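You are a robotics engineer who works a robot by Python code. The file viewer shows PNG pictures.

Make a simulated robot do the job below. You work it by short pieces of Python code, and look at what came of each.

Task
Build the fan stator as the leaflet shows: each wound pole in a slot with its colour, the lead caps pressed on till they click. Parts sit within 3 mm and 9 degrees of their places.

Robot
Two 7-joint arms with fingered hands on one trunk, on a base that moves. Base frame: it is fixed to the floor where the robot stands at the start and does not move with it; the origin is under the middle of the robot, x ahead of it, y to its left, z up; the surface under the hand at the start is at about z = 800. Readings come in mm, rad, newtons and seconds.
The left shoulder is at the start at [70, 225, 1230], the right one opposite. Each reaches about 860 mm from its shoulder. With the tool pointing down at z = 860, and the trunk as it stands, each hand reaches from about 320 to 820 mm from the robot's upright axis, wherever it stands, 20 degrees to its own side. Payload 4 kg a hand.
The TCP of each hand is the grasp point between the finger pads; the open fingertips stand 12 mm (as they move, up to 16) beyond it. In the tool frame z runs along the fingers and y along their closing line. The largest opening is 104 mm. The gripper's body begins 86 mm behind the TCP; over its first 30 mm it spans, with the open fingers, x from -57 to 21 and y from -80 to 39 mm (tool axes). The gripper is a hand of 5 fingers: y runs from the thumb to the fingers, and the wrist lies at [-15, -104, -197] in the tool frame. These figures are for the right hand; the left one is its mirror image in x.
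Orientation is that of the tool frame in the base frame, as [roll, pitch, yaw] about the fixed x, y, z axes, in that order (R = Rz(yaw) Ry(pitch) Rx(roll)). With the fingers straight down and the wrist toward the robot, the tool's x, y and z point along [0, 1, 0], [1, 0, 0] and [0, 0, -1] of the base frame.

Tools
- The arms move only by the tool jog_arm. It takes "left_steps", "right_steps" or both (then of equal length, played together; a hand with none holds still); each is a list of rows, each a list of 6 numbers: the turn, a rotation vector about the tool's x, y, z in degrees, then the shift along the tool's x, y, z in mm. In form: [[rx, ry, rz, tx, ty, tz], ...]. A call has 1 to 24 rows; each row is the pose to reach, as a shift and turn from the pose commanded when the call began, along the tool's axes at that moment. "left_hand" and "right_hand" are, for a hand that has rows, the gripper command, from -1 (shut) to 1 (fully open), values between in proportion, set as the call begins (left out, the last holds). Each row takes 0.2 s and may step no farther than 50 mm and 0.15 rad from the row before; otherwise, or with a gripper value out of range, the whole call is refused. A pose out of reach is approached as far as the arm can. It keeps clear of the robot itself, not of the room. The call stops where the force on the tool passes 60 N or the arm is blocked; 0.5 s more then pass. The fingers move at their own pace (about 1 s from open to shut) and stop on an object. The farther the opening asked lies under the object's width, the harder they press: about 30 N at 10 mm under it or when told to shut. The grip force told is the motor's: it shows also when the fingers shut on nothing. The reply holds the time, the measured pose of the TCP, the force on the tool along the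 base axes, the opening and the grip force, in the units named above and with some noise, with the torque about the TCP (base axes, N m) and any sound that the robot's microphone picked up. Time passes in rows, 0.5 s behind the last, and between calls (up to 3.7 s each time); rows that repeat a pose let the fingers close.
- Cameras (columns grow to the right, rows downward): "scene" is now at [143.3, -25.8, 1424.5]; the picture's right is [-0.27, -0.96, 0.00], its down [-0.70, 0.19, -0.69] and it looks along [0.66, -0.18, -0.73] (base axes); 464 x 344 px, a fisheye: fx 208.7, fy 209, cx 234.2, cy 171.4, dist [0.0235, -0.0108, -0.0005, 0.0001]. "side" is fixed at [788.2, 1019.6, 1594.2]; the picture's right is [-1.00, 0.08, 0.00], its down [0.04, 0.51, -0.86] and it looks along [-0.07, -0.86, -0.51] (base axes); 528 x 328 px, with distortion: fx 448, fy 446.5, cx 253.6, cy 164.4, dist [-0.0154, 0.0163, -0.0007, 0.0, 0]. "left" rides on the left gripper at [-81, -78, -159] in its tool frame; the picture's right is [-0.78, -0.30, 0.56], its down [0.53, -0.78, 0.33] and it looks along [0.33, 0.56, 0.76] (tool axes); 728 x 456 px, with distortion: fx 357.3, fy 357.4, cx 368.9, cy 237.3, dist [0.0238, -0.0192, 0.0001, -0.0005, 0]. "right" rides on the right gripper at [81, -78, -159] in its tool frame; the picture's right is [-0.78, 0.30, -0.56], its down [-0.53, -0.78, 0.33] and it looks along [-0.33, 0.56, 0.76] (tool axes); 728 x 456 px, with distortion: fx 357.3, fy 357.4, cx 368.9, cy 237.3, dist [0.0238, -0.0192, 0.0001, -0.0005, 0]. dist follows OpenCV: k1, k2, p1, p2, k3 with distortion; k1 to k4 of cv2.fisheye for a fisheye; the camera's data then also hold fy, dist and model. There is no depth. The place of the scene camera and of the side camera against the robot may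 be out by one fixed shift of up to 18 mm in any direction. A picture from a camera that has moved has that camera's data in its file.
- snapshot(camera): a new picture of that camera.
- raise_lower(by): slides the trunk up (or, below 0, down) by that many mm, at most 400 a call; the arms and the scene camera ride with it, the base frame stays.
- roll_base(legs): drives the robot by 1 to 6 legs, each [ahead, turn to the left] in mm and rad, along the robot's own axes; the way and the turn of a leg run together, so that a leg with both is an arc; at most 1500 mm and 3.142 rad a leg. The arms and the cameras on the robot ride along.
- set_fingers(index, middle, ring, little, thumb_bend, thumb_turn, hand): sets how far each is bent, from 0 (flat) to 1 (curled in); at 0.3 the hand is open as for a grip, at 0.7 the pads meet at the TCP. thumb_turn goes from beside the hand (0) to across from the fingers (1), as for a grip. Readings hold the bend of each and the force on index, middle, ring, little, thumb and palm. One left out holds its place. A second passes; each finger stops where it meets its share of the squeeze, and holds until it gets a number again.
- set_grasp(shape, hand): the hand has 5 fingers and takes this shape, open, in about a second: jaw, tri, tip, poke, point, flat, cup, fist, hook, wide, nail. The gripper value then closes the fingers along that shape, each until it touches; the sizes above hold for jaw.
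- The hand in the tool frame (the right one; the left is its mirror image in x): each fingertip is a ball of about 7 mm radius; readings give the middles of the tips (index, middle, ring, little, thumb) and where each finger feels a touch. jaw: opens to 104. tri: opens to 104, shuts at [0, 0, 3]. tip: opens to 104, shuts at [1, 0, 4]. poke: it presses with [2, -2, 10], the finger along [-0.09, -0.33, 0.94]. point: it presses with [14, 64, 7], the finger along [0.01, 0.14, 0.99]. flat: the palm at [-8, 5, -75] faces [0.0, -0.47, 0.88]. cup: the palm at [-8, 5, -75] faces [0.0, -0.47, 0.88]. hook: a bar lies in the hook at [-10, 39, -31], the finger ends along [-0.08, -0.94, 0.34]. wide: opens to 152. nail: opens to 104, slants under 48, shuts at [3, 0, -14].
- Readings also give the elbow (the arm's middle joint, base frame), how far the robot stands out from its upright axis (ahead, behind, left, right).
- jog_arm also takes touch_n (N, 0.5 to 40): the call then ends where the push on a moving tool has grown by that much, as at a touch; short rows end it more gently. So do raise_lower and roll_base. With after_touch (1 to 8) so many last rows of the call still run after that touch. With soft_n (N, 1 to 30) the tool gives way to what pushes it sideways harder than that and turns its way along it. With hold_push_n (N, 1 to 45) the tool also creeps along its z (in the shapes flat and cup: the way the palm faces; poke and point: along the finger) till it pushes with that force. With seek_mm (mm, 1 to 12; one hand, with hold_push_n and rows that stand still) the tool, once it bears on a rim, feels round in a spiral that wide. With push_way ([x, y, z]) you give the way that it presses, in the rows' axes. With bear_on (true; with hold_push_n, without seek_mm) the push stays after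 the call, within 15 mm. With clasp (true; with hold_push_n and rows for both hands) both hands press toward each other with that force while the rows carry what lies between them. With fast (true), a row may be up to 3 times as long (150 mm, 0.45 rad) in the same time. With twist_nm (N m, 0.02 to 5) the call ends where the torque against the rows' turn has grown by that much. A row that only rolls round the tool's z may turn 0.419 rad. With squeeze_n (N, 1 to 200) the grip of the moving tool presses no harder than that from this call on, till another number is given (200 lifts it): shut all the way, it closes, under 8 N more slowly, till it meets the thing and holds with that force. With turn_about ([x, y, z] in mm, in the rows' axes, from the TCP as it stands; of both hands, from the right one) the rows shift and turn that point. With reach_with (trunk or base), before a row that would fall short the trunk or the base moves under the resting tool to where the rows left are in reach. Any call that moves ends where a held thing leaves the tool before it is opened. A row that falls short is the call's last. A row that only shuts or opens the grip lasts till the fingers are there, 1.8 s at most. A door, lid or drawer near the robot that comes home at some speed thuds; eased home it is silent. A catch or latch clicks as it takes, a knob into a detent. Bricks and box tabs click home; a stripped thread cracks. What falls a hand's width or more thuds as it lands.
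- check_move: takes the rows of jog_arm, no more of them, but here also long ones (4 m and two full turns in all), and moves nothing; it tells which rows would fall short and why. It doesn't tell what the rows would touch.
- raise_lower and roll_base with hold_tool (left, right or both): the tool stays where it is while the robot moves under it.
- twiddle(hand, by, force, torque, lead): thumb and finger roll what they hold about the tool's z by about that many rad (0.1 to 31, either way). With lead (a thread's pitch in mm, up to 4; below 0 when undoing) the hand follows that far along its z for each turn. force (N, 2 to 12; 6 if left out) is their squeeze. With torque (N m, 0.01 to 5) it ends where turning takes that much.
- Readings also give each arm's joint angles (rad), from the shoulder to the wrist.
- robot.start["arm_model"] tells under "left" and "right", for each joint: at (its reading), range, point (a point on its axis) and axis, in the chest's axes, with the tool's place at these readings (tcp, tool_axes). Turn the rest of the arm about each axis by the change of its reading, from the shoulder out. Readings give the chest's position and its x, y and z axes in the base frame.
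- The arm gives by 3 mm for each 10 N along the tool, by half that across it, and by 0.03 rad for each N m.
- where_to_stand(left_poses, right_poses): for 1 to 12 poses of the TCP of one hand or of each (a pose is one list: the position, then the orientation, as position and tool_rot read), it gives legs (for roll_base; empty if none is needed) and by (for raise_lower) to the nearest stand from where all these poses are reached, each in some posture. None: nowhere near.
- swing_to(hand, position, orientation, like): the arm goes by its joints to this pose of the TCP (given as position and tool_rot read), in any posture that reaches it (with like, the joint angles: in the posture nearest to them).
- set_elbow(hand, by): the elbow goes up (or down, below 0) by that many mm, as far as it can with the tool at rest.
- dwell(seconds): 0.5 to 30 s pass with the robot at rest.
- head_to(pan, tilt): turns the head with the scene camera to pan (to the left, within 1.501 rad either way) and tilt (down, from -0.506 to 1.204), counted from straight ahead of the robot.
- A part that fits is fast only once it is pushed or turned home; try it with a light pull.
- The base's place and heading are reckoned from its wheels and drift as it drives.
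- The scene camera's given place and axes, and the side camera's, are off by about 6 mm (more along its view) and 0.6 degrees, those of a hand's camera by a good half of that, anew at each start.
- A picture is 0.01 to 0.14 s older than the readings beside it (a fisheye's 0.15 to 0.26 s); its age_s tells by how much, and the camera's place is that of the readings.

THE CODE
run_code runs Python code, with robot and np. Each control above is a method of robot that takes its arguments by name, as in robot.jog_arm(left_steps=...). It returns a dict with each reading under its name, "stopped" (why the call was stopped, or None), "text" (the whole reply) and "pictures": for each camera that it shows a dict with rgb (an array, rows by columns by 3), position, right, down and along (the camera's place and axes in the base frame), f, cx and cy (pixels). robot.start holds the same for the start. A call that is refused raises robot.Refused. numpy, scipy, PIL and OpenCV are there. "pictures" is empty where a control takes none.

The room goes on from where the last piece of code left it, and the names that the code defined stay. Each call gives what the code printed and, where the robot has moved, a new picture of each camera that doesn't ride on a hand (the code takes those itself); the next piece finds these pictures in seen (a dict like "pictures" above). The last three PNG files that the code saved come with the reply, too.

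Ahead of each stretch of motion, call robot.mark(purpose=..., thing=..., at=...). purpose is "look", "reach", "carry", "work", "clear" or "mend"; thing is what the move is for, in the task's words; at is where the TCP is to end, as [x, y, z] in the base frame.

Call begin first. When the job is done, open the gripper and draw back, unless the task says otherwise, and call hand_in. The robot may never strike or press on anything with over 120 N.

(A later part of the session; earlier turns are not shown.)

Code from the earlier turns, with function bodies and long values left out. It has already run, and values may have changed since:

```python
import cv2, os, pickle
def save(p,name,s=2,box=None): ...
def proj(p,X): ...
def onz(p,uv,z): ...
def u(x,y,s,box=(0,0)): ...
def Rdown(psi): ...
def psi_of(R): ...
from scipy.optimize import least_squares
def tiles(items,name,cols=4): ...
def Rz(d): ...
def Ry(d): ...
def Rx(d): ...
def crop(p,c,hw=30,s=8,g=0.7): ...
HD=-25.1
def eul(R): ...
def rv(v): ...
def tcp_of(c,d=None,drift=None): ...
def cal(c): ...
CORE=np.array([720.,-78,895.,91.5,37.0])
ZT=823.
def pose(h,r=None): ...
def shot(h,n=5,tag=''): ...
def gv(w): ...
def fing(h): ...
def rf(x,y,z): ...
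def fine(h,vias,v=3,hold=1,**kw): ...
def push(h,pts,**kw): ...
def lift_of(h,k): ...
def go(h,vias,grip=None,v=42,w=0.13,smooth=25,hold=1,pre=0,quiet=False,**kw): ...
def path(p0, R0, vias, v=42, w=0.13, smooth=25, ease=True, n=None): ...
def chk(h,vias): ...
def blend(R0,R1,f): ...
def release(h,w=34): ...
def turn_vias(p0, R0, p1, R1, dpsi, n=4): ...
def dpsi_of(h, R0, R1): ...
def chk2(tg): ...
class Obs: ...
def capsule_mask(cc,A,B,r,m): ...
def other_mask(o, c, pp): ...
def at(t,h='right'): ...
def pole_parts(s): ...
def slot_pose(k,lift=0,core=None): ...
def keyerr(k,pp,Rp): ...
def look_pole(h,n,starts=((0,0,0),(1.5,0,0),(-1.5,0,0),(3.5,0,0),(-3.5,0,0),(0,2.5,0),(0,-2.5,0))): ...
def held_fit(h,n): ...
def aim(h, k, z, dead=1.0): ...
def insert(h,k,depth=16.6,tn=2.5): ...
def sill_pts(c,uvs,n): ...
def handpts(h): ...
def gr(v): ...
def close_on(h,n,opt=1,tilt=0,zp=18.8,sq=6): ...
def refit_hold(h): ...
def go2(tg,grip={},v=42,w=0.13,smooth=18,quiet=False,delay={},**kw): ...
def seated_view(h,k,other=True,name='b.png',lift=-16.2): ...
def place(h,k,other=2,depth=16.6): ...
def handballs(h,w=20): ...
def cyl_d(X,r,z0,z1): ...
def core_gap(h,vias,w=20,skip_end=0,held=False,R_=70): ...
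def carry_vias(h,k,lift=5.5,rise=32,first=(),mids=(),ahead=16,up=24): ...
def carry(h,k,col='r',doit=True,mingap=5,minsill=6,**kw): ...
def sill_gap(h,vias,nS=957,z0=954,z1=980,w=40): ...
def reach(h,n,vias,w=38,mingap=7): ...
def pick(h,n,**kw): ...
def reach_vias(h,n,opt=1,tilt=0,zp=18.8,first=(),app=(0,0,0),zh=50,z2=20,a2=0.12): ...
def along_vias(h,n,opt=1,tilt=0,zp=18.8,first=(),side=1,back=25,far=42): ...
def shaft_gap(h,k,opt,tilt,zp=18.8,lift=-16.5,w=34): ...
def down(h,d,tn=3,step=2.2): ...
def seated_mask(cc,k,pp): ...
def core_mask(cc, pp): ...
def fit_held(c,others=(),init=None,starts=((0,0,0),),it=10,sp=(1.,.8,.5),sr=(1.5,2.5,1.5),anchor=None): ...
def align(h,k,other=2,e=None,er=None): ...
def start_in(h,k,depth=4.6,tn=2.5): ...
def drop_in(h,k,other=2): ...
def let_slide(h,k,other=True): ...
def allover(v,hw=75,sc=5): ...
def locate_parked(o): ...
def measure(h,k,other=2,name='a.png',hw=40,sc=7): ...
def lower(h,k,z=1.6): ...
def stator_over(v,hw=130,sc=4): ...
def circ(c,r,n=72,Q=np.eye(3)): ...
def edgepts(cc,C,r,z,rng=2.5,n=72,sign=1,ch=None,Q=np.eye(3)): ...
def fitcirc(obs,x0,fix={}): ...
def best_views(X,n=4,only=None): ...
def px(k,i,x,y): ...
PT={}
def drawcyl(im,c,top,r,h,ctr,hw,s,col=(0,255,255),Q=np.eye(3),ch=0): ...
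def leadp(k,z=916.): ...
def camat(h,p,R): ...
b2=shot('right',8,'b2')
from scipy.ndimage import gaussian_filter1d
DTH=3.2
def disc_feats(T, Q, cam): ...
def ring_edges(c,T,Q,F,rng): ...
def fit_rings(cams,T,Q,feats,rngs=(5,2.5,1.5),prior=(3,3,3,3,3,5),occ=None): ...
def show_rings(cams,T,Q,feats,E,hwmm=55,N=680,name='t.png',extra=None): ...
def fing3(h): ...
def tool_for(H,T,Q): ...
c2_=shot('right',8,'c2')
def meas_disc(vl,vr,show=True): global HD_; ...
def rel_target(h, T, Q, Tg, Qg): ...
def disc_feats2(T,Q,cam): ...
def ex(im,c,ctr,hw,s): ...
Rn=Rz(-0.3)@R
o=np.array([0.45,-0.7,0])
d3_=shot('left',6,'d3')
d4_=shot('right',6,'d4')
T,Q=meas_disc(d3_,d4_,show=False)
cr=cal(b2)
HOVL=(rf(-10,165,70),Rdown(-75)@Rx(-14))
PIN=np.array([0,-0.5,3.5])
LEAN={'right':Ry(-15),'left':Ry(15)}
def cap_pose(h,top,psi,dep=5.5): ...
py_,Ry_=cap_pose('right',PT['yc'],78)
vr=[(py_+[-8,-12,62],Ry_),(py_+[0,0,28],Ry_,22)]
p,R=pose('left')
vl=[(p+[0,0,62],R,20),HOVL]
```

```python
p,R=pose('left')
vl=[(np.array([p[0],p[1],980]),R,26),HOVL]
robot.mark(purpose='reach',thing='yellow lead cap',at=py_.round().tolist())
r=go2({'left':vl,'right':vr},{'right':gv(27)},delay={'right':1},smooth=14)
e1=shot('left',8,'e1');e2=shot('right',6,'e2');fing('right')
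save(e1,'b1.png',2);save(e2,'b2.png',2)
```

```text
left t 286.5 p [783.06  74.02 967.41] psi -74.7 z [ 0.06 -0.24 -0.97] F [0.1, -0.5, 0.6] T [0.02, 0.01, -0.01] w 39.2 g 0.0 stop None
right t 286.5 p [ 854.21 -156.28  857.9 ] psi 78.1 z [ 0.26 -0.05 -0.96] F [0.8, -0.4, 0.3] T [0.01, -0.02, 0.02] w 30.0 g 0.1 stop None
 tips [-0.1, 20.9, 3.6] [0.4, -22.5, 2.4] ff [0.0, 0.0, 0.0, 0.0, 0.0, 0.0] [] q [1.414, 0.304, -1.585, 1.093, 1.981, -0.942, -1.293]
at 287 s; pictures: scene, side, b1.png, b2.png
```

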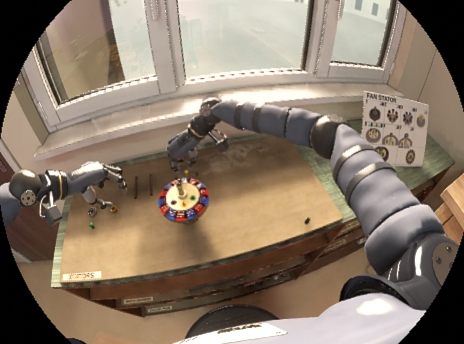

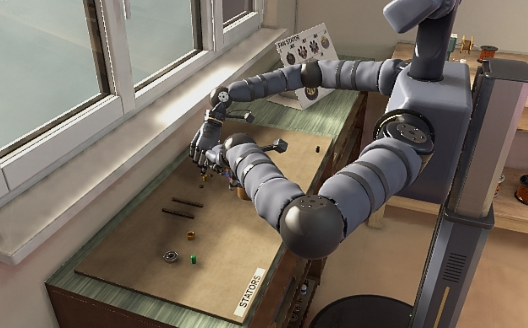

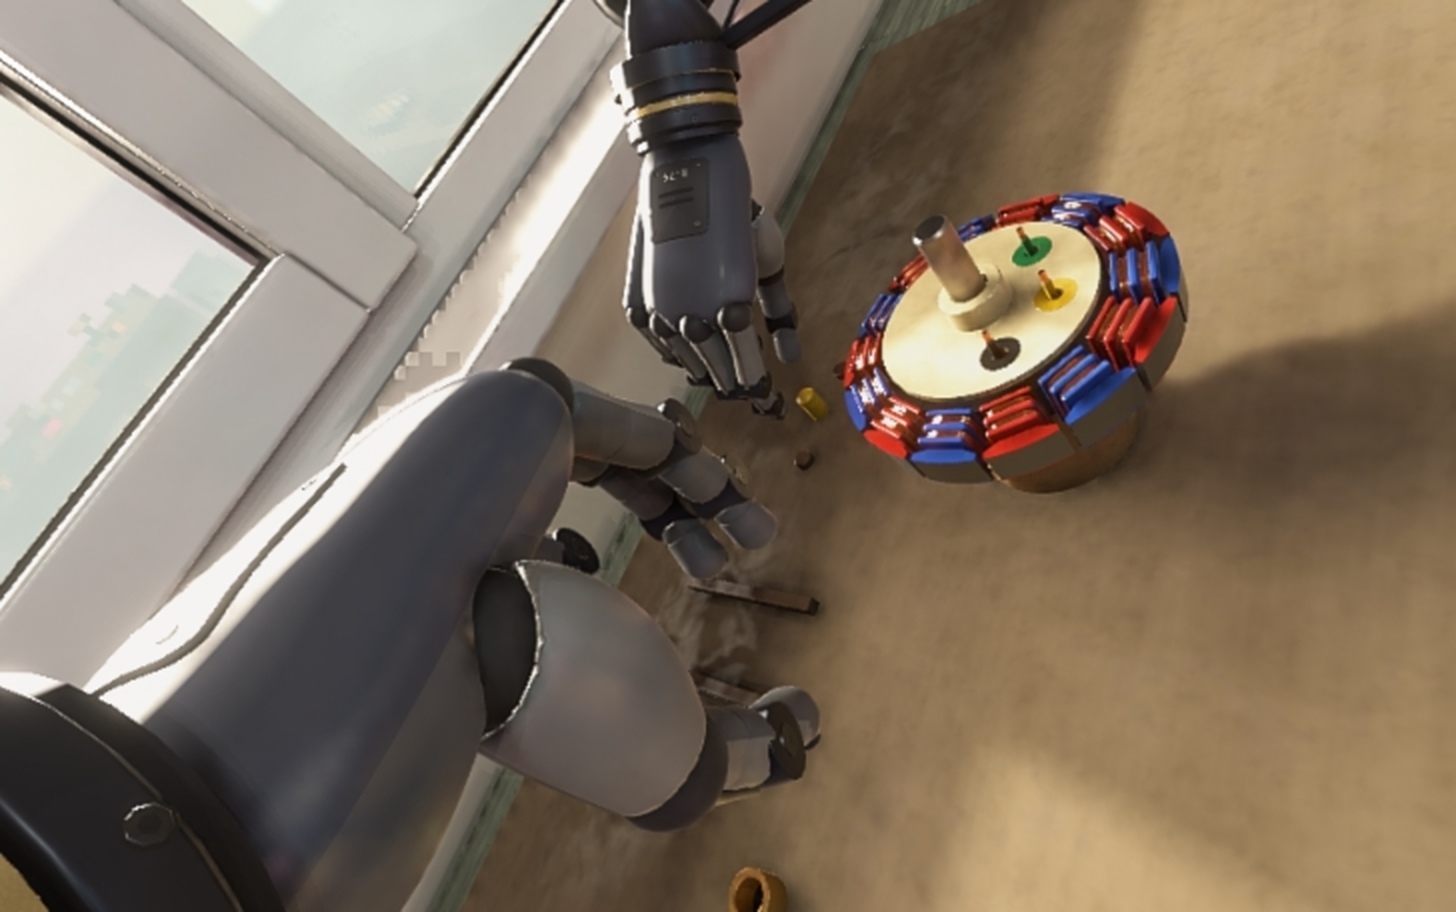

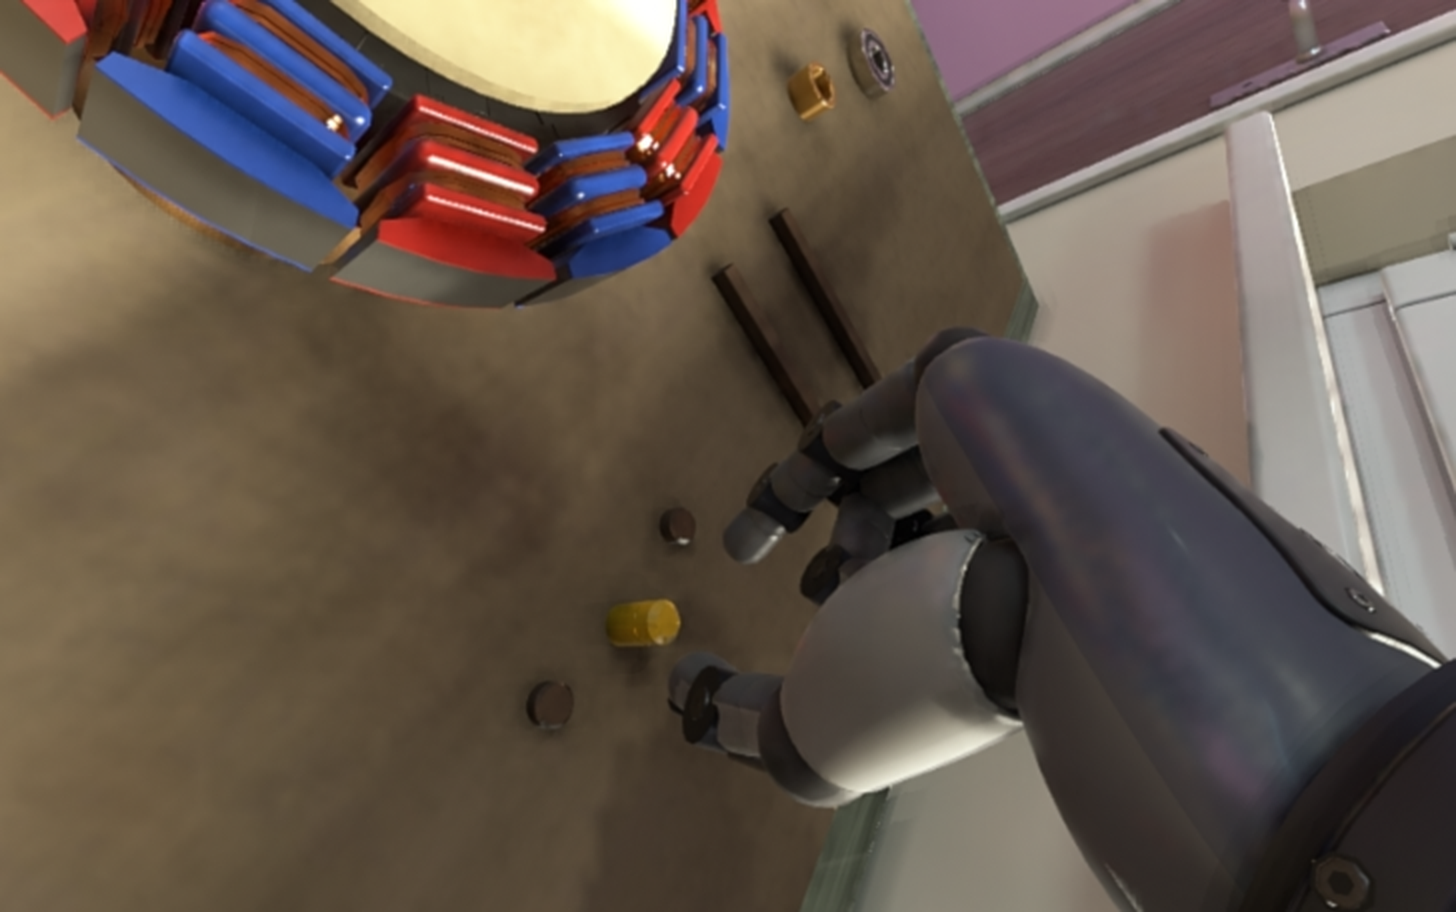

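```python
CH_={'yc':(.6,.6,-1.5),'gc':(-1,1.2,-.2),'kc':(-.6,-.4,.2),'bush':(1,0,-1.3)}
def cyl_sil(c,top,Q,r,h,ch,n=90):
    P=np.vstack([circ([0,0,0],r-ch,n),circ([0,0,-ch],r,n),circ([0,0,-h],r,n)]);uv=proj(c,top+P@Q.T)
    idx=cv2.convexHull(uv.astype(np.float32),returnPoints=False)[:,0];H=uv[idx];Pm=P[idx]
    H=np.vstack([H,H[:1]]);Pm=np.vstack([Pm,Pm[:1]]);s=np.r_[0,np.cumsum(np.linalg.norm(np.diff(H,axis=0),axis=1))]
    t=np.arange(0,s[-1],max(1.2,s[-1]/90));f=lambda A,t:np.stack([np.interp(t%s[-1],s,A[:,k]) for k in range(A.shape[1])],-1)
    tg=f(H,t+.6)-f(H,t-.6);nn=np.c_[tg[:,1],-tg[:,0]];nn/=np.linalg.norm(nn,axis=1)[:,None];q=f(H,t);nn*=np.sign(((q-q.mean(0))*nn).sum(1))[:,None]
    return f(Pm,t),q,nn
def cyl_edges(c,top,Q,dims,chn,rng,thr=0.35,mask=None):
    P,uv,nn=cyl_sil(c,top,Q,*dims);d=np.linspace(-rng,rng,41);S=(uv[:,None]+d[None,:,None]*nn[:,None]).astype(np.float32)
    I=cv2.remap(c['rgb'].astype(np.float32),S[...,0],S[...,1],cv2.INTER_CUBIC,borderValue=(np.nan,)*3)
    G=-np.gradient(I@np.array(chn,float),d,axis=1);ok=np.isfinite(G).all(1);G=gaussian_filter1d(np.nan_to_num(G),0.45/(d[1]-d[0]),axis=1)
    j=G.argmax(1);m=G.max(1);ok&=(j>0)&(j<40);ok&=m>thr*np.percentile(m[ok],70)
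    if mask is not None: ok&=~mask(c,uv,P)
    i=np.where(ok)[0];g0,g1,g2=[G[i,j[i]+k] for k in(-1,0,1)];dd=d[j[i]]+(d[1]-d[0])*0.5*(g0-g2)/(g0-2*g1+g2-1e-9)
    return P[i],uv[i]+dd[:,None]*nn[i],nn[i]
def fit_cyl(cams,top,Q,dims,chn,rngs=(6,3,1.6),prior=(3,3,.5,.1,.1),mask=None,extra=None):
    T0,Q0=np.array(top,float),Q;x=np.zeros(5);pz=lambda x:(T0+x[:3],rv([x[3],x[4],0])@Q0)
    for rng in rngs:
        E=[cyl_edges(c,*pz(x),dims,chn,rng,mask=mask) for c in cams]
        def f(x):
            T,Qq=pz(x);e=np.concatenate([((proj(c,T+P@Qq.T)-uv)*nn).sum(1) for c,(P,uv,nn) in zip(cams,E)])/0.35
            return np.r_[np.sign(e)*np.sqrt(2*np.log1p(e*e/2))*0.5,extra(T,Qq) if extra else [],x/np.array(prior)]
        o=least_squares(f,x);x=o.x
    T,Qq=pz(x);e=np.concatenate([((proj(c,T+P@Qq.T)-uv)*nn).sum(1) for c,(P,uv,nn) in zip(cams,E)])
    return T,Qq,E,(np.median(e).round(2),np.median(np.abs(e)).round(2))
def show_cyl(cams,T,Q,dims,E=None,hwmm=24,N=560,name='t.png',extra=None,g=0.7):
    its=[]
    for n,c in enumerate(cams):
        C=T-Q[:,2]*dims[1]*.6;ctr=proj(c,C);hw=357*hwmm/((C-c['position'])@c['along']);s=N/2/hw;im=np.ascontiguousarray(crop(c,ctr,hw,s,g))
        drawcyl(im,c,T,dims[0],dims[1],ctr,hw,s,Q=Q,ch=dims[2])
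        if E:
            for q in (E[n][1]-(ctr-hw))*s:cv2.circle(im,tuple(np.round(q).astype(int).tolist()),2,(255,0,0),-1)
        if extra:extra(im,c,ctr,hw,s)
        its.append(im)
    tiles(its,name,2)
ce=cal(e2)
for dims in[(6,19,1.5),(6,20,1.5),(6.25,20,1.5),(6,20,2)]:
    T,Q,E,e=fit_cyl([ce],[*PT['yc'][:2],ZT+dims[1]-.5],np.eye(3),dims,CH_['yc'],prior=(3,3,.3,.1,.1));print(dims,T,e)
CAPD=(6,20,1.5);T,Q,E,e=fit_cyl([ce],[*PT['yc'][:2],ZT+19.5],np.eye(3),CAPD,CH_['yc'],prior=(3,3,.3,.1,.1));show_cyl([ce],T,Q,CAPD,E)
# the seated disc as the new reference
ce1=cal(e1);Td,Qd,Ed,ed=fit_rings([ce1],[*CORE[:2],903.4],Rz(215.9),lambda T,Q,c:disc_feats(T,Q,c)[:3]+[disc_feats(T,Q,c)[4],(np.array([0,0,-DTH]),45.,(.2,.5,.3),-1,'near',90)],prior=(2,2,2,.2,.2,1))
print(Td-CORE[:3],np.degrees(np.arctan2(Qd[1,0],Qd[0,0]))%360,ed)
```

```text
(6, 19, 1.5) [ 855.63 -159.12  831.39] (np.float64(-0.07), np.float64(0.27))
(6, 20, 1.5) [ 855.46 -159.21  832.23] (np.float64(0.15), np.float64(0.22))
(6.25, 20, 1.5) [ 855.84 -159.35  832.19] (np.float64(0.27), np.float64(0.32))
(6, 20, 2) [ 855.63 -159.14  832.31] (np.float64(0.02), np.float64(0.23))
[0.78 0.1  7.49] 215.93281048352773 0.11384881745002602
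at 287 s; pictures: t.png
```

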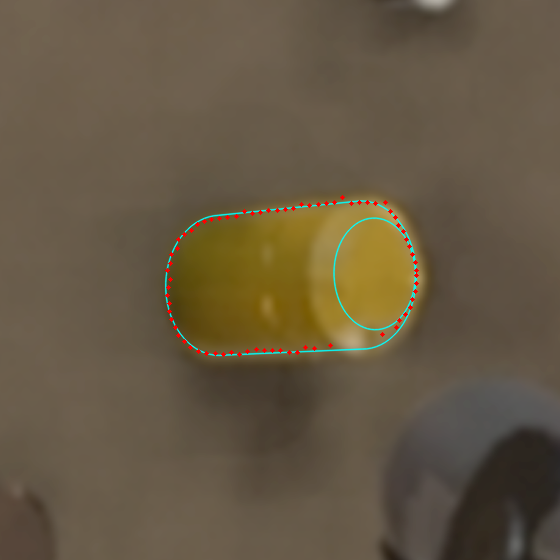

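```python
CAPD=(6,20,1.7);CAPT={'yc':T}
def cap_in_hand(h,k,T,Q=np.eye(3),prior=(3,3,.4,.1,.1),show=True,rngs=(5,2.5,1.6)):
    v=shot(h,6);c=cal(v);T,Q,E,e=fit_cyl([c],T,Q,CAPD,CH_[k],rngs=rngs,prior=prior);p,R=pose(h)
    pc=T-Q[:,2]*6.5;print('top',T,'grip pt in tool',R.T@(pc-p),'tilt',(Q[:2,2]*57.3).round(1),e)
    if show:show_cyl([c],T,Q,CAPD,E)
    return T,Q
pg,Rg=cap_pose('right',T,78,6.5)
r=go('right',[(pg+[0,0,16],Rg,14),(pg,Rg,8)],smooth=6,hold=2)
T,Q=cap_in_hand('right','yc',T);fing('right')
```

```text
right t 288.0 p [ 854.06 -160.59  829.19] psi 78.1 z [ 0.26 -0.05 -0.96] F [-0.4, -0.1, -0.4] T [0.03, -0.01, 0.03] w 30.0 g 0.0 stop None
top [ 854.94 -160.68  832.15] grip pt in tool [0.07 0.09 3.65] tilt [0. 0.] (np.float64(0.17), np.float64(0.35))
 tips [-0.1, 20.9, 3.6] [0.4, -22.5, 2.4] ff [0.1, 0.0, 0.0, 0.1, 0.1, 0.0] [] q [1.379, 0.291, -1.613, 1.051, 2.004, -0.908, -1.349]
at 288 s; pictures: scene, side, t.png
```

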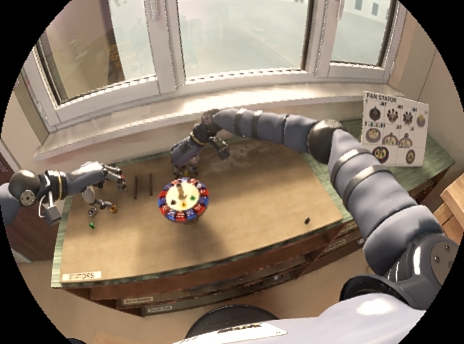

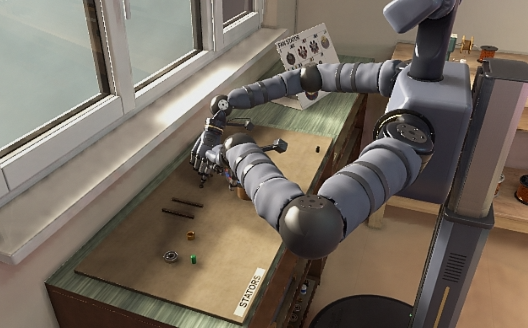

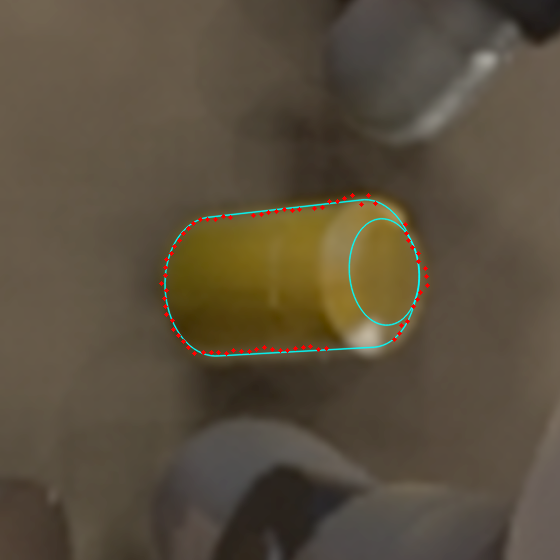

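```python
p,R=pose('right');r=push('right',[(p,R)]*2,grip=-1,squeeze_n=6);fing('right')
robot.mark(purpose='carry',thing='yellow lead cap',at=(leadp('y')+[0,0,5]).round().tolist())
p,R=pose('right');r=go('right',[(p+[0,0,24],R,11)],pre=1,hold=0);fing('right');p1,R1=pose('right')
T,Q=cap_in_hand('right','yc',T+p1-p,prior=(2,2,1,6,6))
```

```text
right t 289.7 p [ 854.01 -160.65  829.39] psi 78.1 z [ 0.26 -0.05 -0.96] F [0.6, 0.0, 0.4] T [0.0, 0.0, -0.02] w 8.9 g 5.9 stop None
 tips [0.7, 9.5, 4.0] [0.1, -13.2, 2.0] ff [5.8, 0.0, 0.0, 0.0, 5.6, 0.0] ['right_touch: [[1.1, 5.1, 4.4], -, -, -, [-0.1, -6.5, 3.0]]'] q [1.379, 0.291, -1.613, 1.052, 2.004, -0.908, -1.349]
right t 291.1 p [ 855.06 -160.61  853.36] psi 78.1 z [ 0.26 -0.05 -0.96] F [-0.5, -0.3, -0.1] T [0.01, -0.02, -0.04] w 8.8 g 6.3 stop None
 tips [0.7, 9.5, 4.0] [0.1, -13.2, 2.0] ff [5.8, 0.1, 0.0, 0.0, 5.8, 0.1] ['right_touch: [[1.6, 4.5, 4.3], -, -, -, [0.6, -6.2, 2.4]]'] q [1.414, 0.304, -1.599, 1.079, 1.998, -0.935, -1.312]
top [ 856.41 -160.59  856.35] grip pt in tool [-0.15 -0.22  3.65] tilt [2.8 4.1] (np.float64(-0.02), np.float64(0.15))
at 291 s; pictures: scene, side, t.png
```

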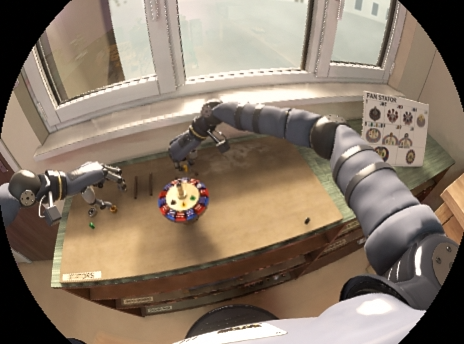

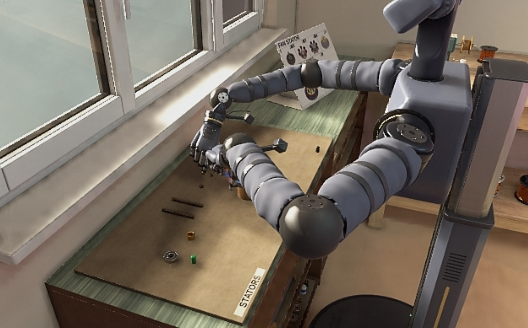

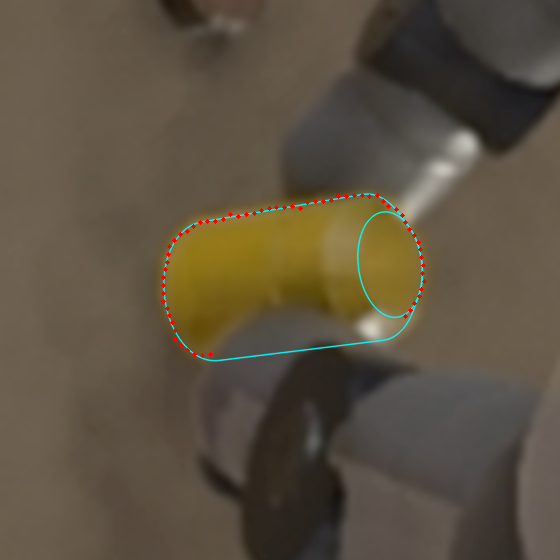

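```python
from scipy.spatial.transform import Rotation as Rot
def upright(Q):
    z=Q[:,2];ax=np.cross(z,[0,0,1.]);return Rot.from_rotvec(ax/max(np.linalg.norm(ax),1e-9)*np.arcsin(np.linalg.norm(ax))).as_matrix()
CAPS_ON={}
def gap2(h,vias,w=12,held=None,start=None):
    Bs=handballs(h,w);g=[]
    if held is not None:Bs=np.vstack([Bs,held])
    for p,R in path(*(start or pose(h)),vias,12,.08,10):
        X=p+Bs[:,:3]@R.T;ds=[cyl_d(X,70,875,900.5),cyl_d(X,38,813,875),cyl_d(X,7,895,948.5),cyl_d(X,45,895,903.5),cyl_d(X,13,895,915.5)]
        for k in 'gyk':
            r_,zt=(6,CAPS_ON[k]) if k in CAPS_ON else (1.6,916)
            ds.append(np.hypot(np.maximum(np.linalg.norm(X[:,:2]-leadp(k)[:2],axis=1)-r_,0),np.maximum(X[:,2]-zt,0)))
        g.append((np.min(ds,0)-Bs[:,3]).min())
    return np.round(g).astype(int).tolist()
def cap_target(h,T,Q,k,psi,ztop):
    p,R=pose(h);D=upright(Q);D=Rz(psi-psi_of(D@R))@D;return leadp(k,ztop)+D@(p-T),D@R
p,R=pose('right');HC=(R.T@(T-p),R.T@Q)
pt,Rt=cap_target('right',T,Q,'y',65.6,940)
held=np.array([[*(HC[0]-HC[1][:,2]*d),6] for d in(5,14)])
vi=[(p+[-8,-8,60],R),(rf(45,-105,62),blend(R,Rt,.4)),(rf(-32,-48,62),Rt),(pt+[0,0,12],Rt,26),(pt,Rt,10)]
print(gap2('right',vi,held=held),chk('right',vi+[(pt-[0,0,18],Rt)]))
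print('final',gap2('right',[(pt-[0,0,17],Rt)],start=(pt,Rt)),gap2('right',[(pt-[0,0,17],Rt)],w=26,start=(pt,Rt)))
```

```text
[50, 53, 57, 60, 63, 64, 61, 55, 50, 47, 45, 43, 43, 43, 45, 47, 51, 52, 49, 46, 42, 40, 36, 33, 31, 28, 18, 15, 7, 4] every row is in reach
final [8, 3, 2] [9, 5, 2]
at 291 s; pictures: scene, side
```

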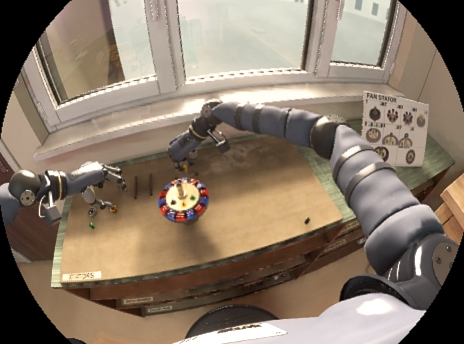

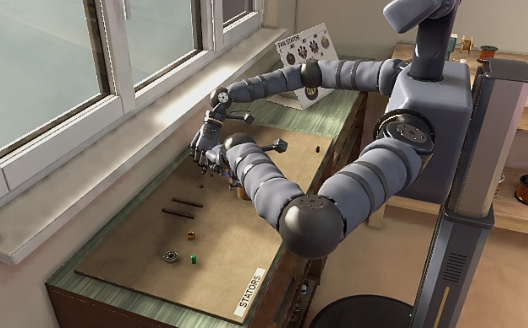

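```python
vi[-1]=(pt+[0,0,1],Rt,10)
r=go('right',vi,hold=2);fing('right')
f1=shot('left',8,'f1');f2=shot('right',8,'f2')
save(f1,'b1.png',5,(420,50,620,250));save(f2,'b2.png',4,(220,200,470,440))
```

```text
right t 294.0 p [691.76 -66.01 938.64] psi 65.7 z [ 0.3  -0.05 -0.95] F [-0.8, -0.4, -0.6] T [0.03, -0.01, -0.01] w 8.8 g 6.0 stop None
 tips [0.7, 9.5, 4.0] [0.1, -13.2, 2.0] ff [5.7, 0.0, 0.0, 0.0, 5.7, 0.0] ['right_touch: [[0.6, 4.7, 3.7], -, -, -, [0.5, -7.1, 2.7]]'] q [1.682, 0.609, -1.752, 2.087, 1.342, -0.675, -0.072]
at 294 s; pictures: scene, side, b1.png, b2.png
```

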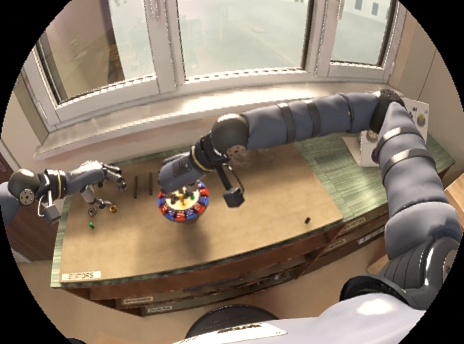

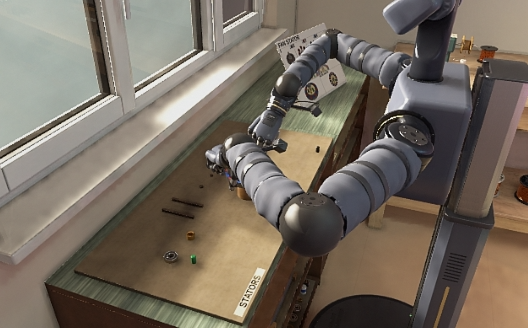

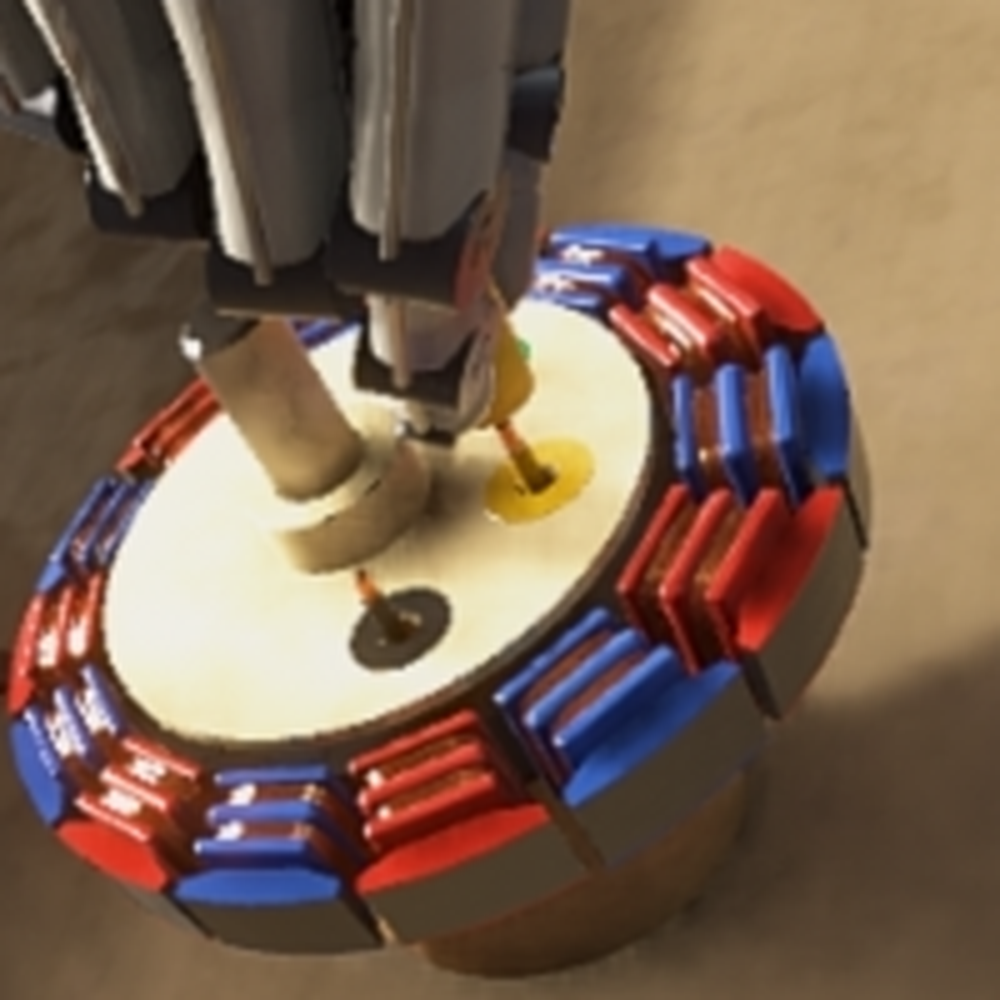

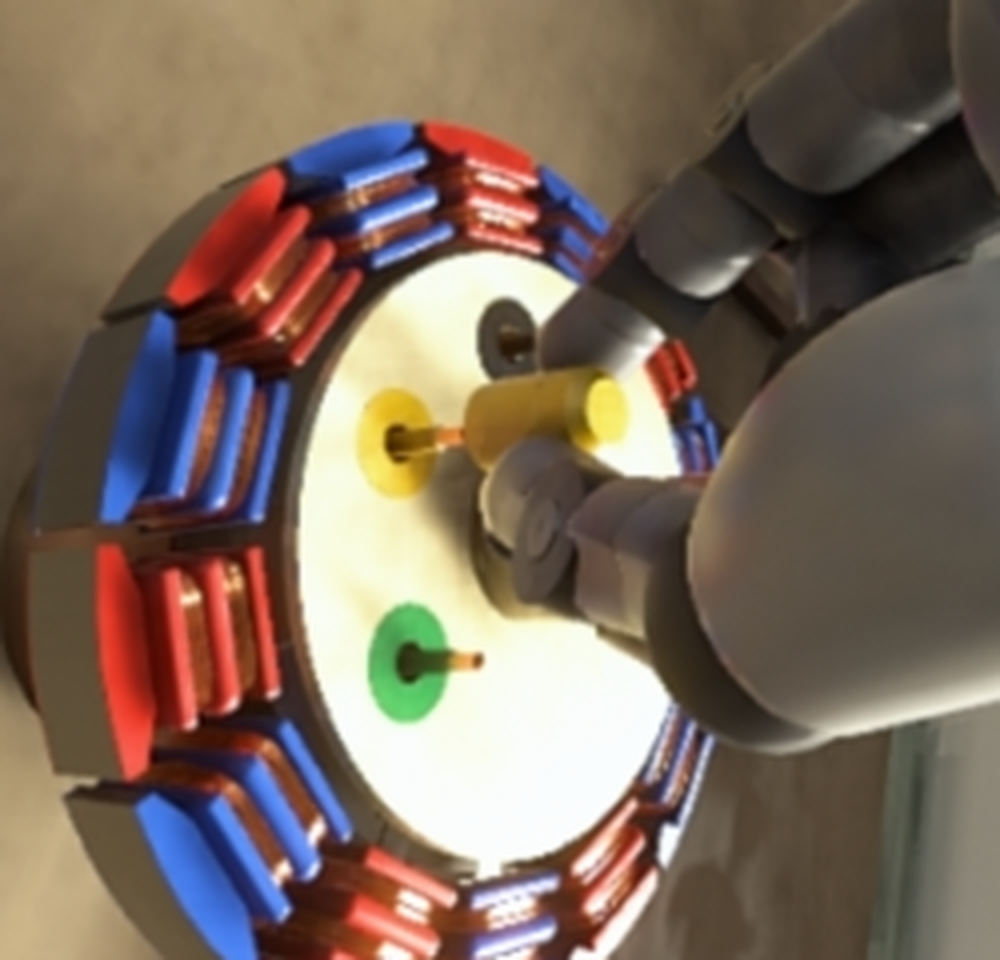

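```python
DSEAT=[np.array([CORE[0]-0.2,CORE[1],903.3]),Rz(215.9)]
def seat_feats(T,Q,c):
    F=disc_feats(T,Q,c);return [F[i] for i,k in enumerate('gyk') if k not in CAPS_ON or True]+[F[4],(np.array([0,0,-DTH]),45.,(.2,.5,.3),-1,'near',90)][:1]+[(np.array([0,0,0.]),45.,(.2,.5,.3),-1,'near',90)]*0
def seat_feats(T,Q,c):
    F=disc_feats(T,Q,c);return F[:3]+[(np.array([0,0,0.]),45.,(.3,.4,.3),-1,None,120)]
def locate_disc(v,rngs=(3,2,1.3)):
    v['d']=np.zeros(6);c=cal(v);T,Q,E,e=fit_rings([c],*DSEAT,seat_feats,rngs=rngs,prior=(1.2,1.2,1.2,.15,.15,.2))
    D=DSEAT[1]@Q.T;p,R=tcp_of(v);p2=DSEAT[0]+D@(p-T);v['d']=np.r_[p2-p,np.degrees(Rot.from_matrix(D).as_rotvec())];v['dfit']=e
    return E
def ex_leads(im,c,ctr,hw,s):
    for k in 'gyk':drawcyl(im,c,leadp(k),1.5,12.7,ctr,hw,s,(0,0,255))
Es=[locate_disc(v)[0] for v in(f1,f2)];print(f1['d'],f2['d'],f1['dfit'],f2['dfit'])
show_rings([cal(f1),cal(f2)],*DSEAT,seat_feats,Es,50,name='t2.png',extra=ex_leads)
CH2={'yc':(-.2,-.2,-1),'gc':(-1,.3,-.3),'kc':(-.4,-.4,-.2)}
p,R=tcp_of(f2);T0,Q0=p+R@HC[0],R@HC[1];print('pred',T0-leadp('y'),Q0[:2,2]*57.3)
T,Q,E,e=fit_cyl([cal(f2)],T0,Q0,CAPD,(.5,.3,-1.4),rngs=(2.5,1.5),prior=(.6,.6,.6,2,2));B=T-Q[:,2]*20
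print('own cam: bottom',B-leadp('y'),'tilt',Q[:2,2]*57.3,e)
show_cyl([cal(f1),cal(f2)],T,Q,CAPD,None,26,680,extra=ex_leads,g=1)
```

```text
[ 0.08 -0.84  0.14  0.05 -0.04 -0.  ] [ 2.31  0.39 -1.14 -0.02  0.02  0.04] 0.14244577760518495 0.12414521530686172
pred [ 1.39  0.58 24.54] [0.17 0.13]
own cam: bottom [ 1.08 -0.02  4.76] tilt [1.41 0.34] (np.float64(-0.04), np.float64(0.23))
at 294 s; pictures: t2.png, t.png
```

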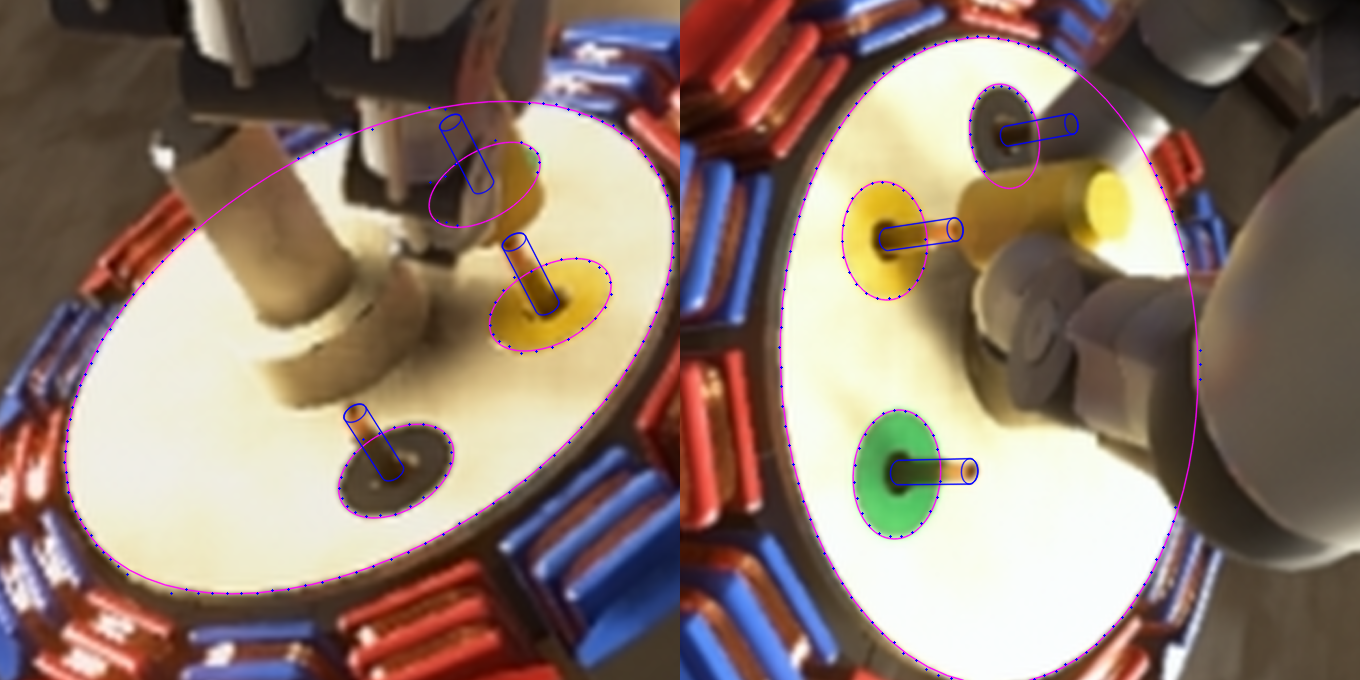

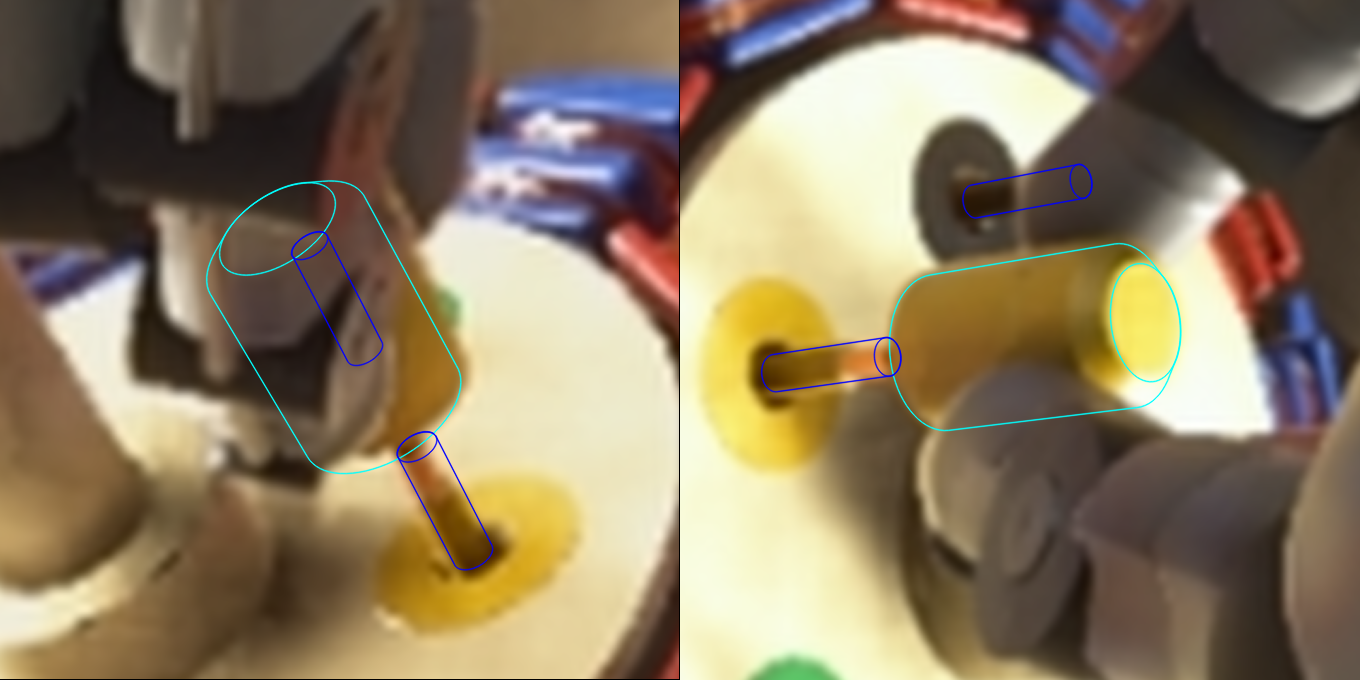

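```python
p,R=pose('right');o=np.array([-0.5,-0.25,0]);z0=B[2]
r=push('right',[(p+o-[0,0,d],R) for d in np.arange(1,10)*2.0],touch_n=3);fing('right')
def look_cap(h,k,T0,Q0,other=True,prior=(1,1,3,3,3),rngs=(4,2.5,1.5)):
    o_='left' if h=='right' else 'right';v=shot(h,8);locate_disc(v);cams=[cal(v)]
    if other:w=shot(o_,8);locate_disc(w);cams=[cal(w)]+cams
    T,Q,E,e=fit_cyl(cams[-1:],T0,Q0,CAPD,{'y':(.5,.3,-1.4),'g':(-1.2,.7,-.3),'k':(-.4,-.4,-.2)}[k],rngs=rngs,prior=prior);B=T-Q[:,2]*20
    print('cap bottom off',(B-leadp(k))[:2].round(2),'above disc %.2f'%(B[2]-DSEAT[0][2]),'tilt',(Q[:2,2]*57.3).round(1),e,'d',v['d'][:3])
    show_cyl(cams,T,Q,CAPD,None,28,680,g=1);return T,Q
p1,R1=pose('right');T,Q=look_cap('right','y',leadp('y',T[2]+p1[2]-p[2]),np.eye(3),prior=(.3,.3,3,2,2))
```

```text
right t 296.3 p [692.19 -66.22 921.03] psi 65.7 z [ 0.3  -0.05 -0.95] F [0.7, 0.3, 1.2] T [0.02, 0.03, 0.01] w 8.8 g 5.9 stop None
 tips [0.7, 9.5, 4.0] [0.3, -11.0, 1.7] ff [6.2, 0.1, 0.1, 0.0, 5.5, 0.0] ['right_touch: [[1.2, 5.2, 4.4], -, -, -, [-0.6, -7.1, 3.1]]'] q [1.644, 0.607, -1.768, 2.084, 1.285, -0.66, -0.056]
cap bottom off [-0.26 -0.08] above disc -2.06 tilt [ 0.7 -0.1] (np.float64(-0.04), np.float64(0.25)) d [ 1.56  0.51 -0.57]
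at 296 s; pictures: scene, side, t.png
```

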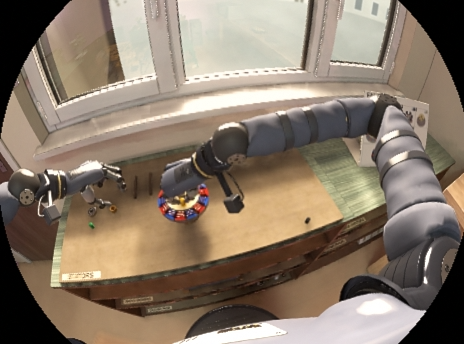

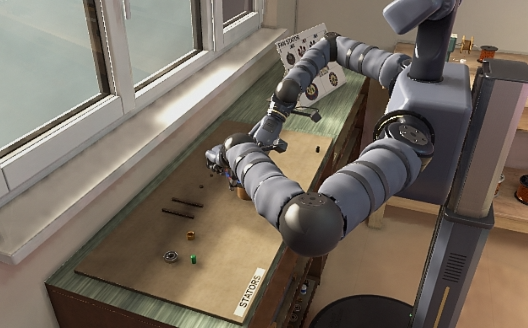

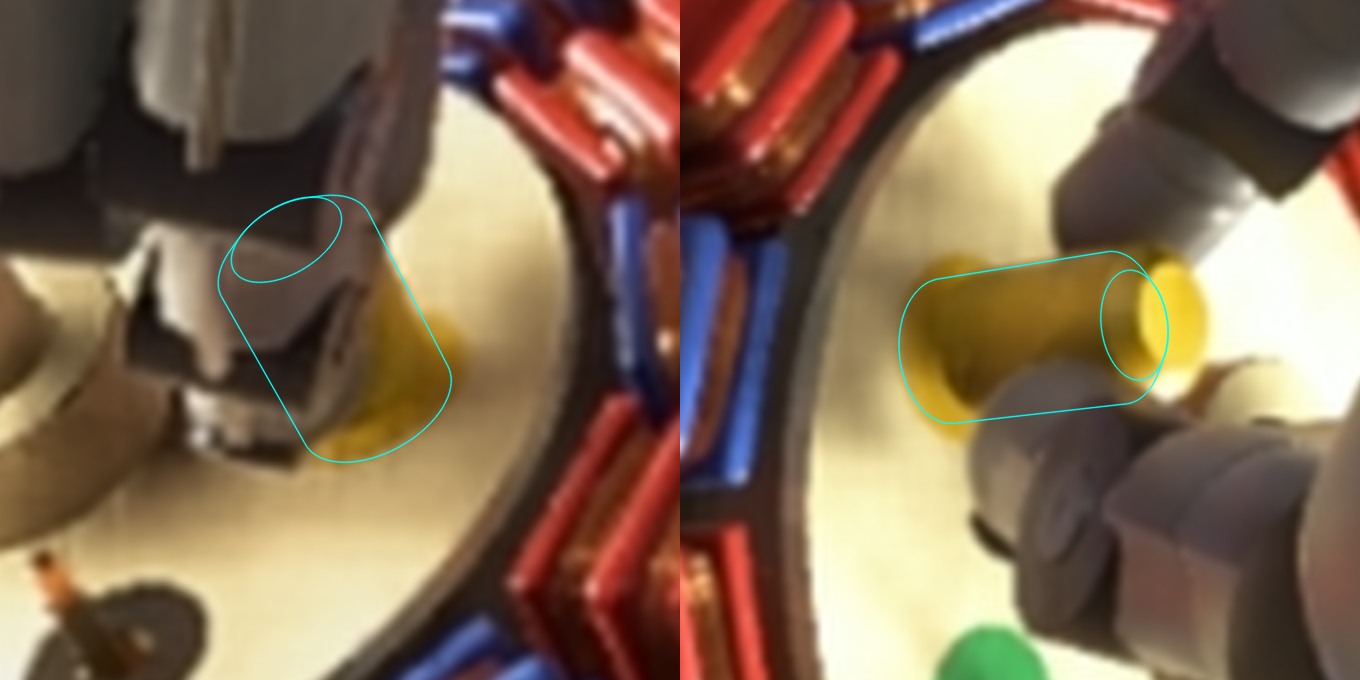

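```python
robot.mark(purpose='work',thing='yellow lead cap',at=(leadp('y')+[-1,0,3]).round().tolist())
p,R=pose('right')
r=push('right',[(p-[0,0,d],R) for d in (0.8,1.6,2.4,3.0,3.0,3.0)],touch_n=12);fing('right');print(r['text'][-600:])
v=shot('right',8);locate_disc(v);w=shot('left',8);locate_disc(w)
def raw_cap(views,k,z=0,hw=22):
    its=[]
    for v in views:
        c=cal(v);T=leadp(k,DSEAT[0][2]+20+z);C=T-[0,0,10];ctr=proj(c,C);h_=357*hw/((C-c['position'])@c['along']);s=330/h_
        im=np.ascontiguousarray(crop(c,ctr,h_,s,1));i2=im.copy();drawcyl(i2,c,T,6,20,ctr,h_,s,ch=1.5);its+=[im,i2]
    tiles(its,'t.png',2)
raw_cap([v,w],'y')
```

```text
right t 297.6 p [691.94 -65.68 919.82] psi 65.8 z [ 0.3  -0.05 -0.95] F [1.6, 0.2, 5.1] T [0.0, -0.02, 0.06] w 6.4 g 6.4 stop None
 tips [0.5, 9.2, 3.8] [-1.4, -12.6, 3.2] ff [6.2, 0.0, 0.0, 0.0, 5.9, 0.0] ['right_touch: [[1.0, 4.7, 4.3], -, -, -, [0.5, -6.8, 3.2]]'] q [1.641, 0.606, -1.768, 2.086, 1.278, -0.66, -0.052]
-9.0, -1.6, -58.2], [-24.6, -5.3, -65.3], [-36.7, -5.2, -70.2], [-1.4, -12.6, 3.2]]
right_touch: [[1.0, 4.7, 4.3], -, -, -, [0.5, -6.8, 3.2]]
right_joint angles: [1.641, 0.606, -1.768, 2.086, 1.278, -0.66, -0.052]
right_elbow: [433.3, -413.0, 1154.4]
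right joints allow a turn about the tool's z of: [1.745, -3.316]
trunk travel left (down, up): [-637.0, 303.0]
robot x, y, heading: [278.8, 100.9, -0.44]
stands out: [513.0, 270.0, 611.0, 465.0]
chest position: [281.7, 99.4, 1138.4]
chest axes: [[0.9052, -0.425, 0.0001], [0.425, 0.9052, -0.0002], [0.0, 0.0002, 1.0]]
head pan, tilt: [-0.269, 0.812]
at 298 s; pictures: scene, side, t.png
```

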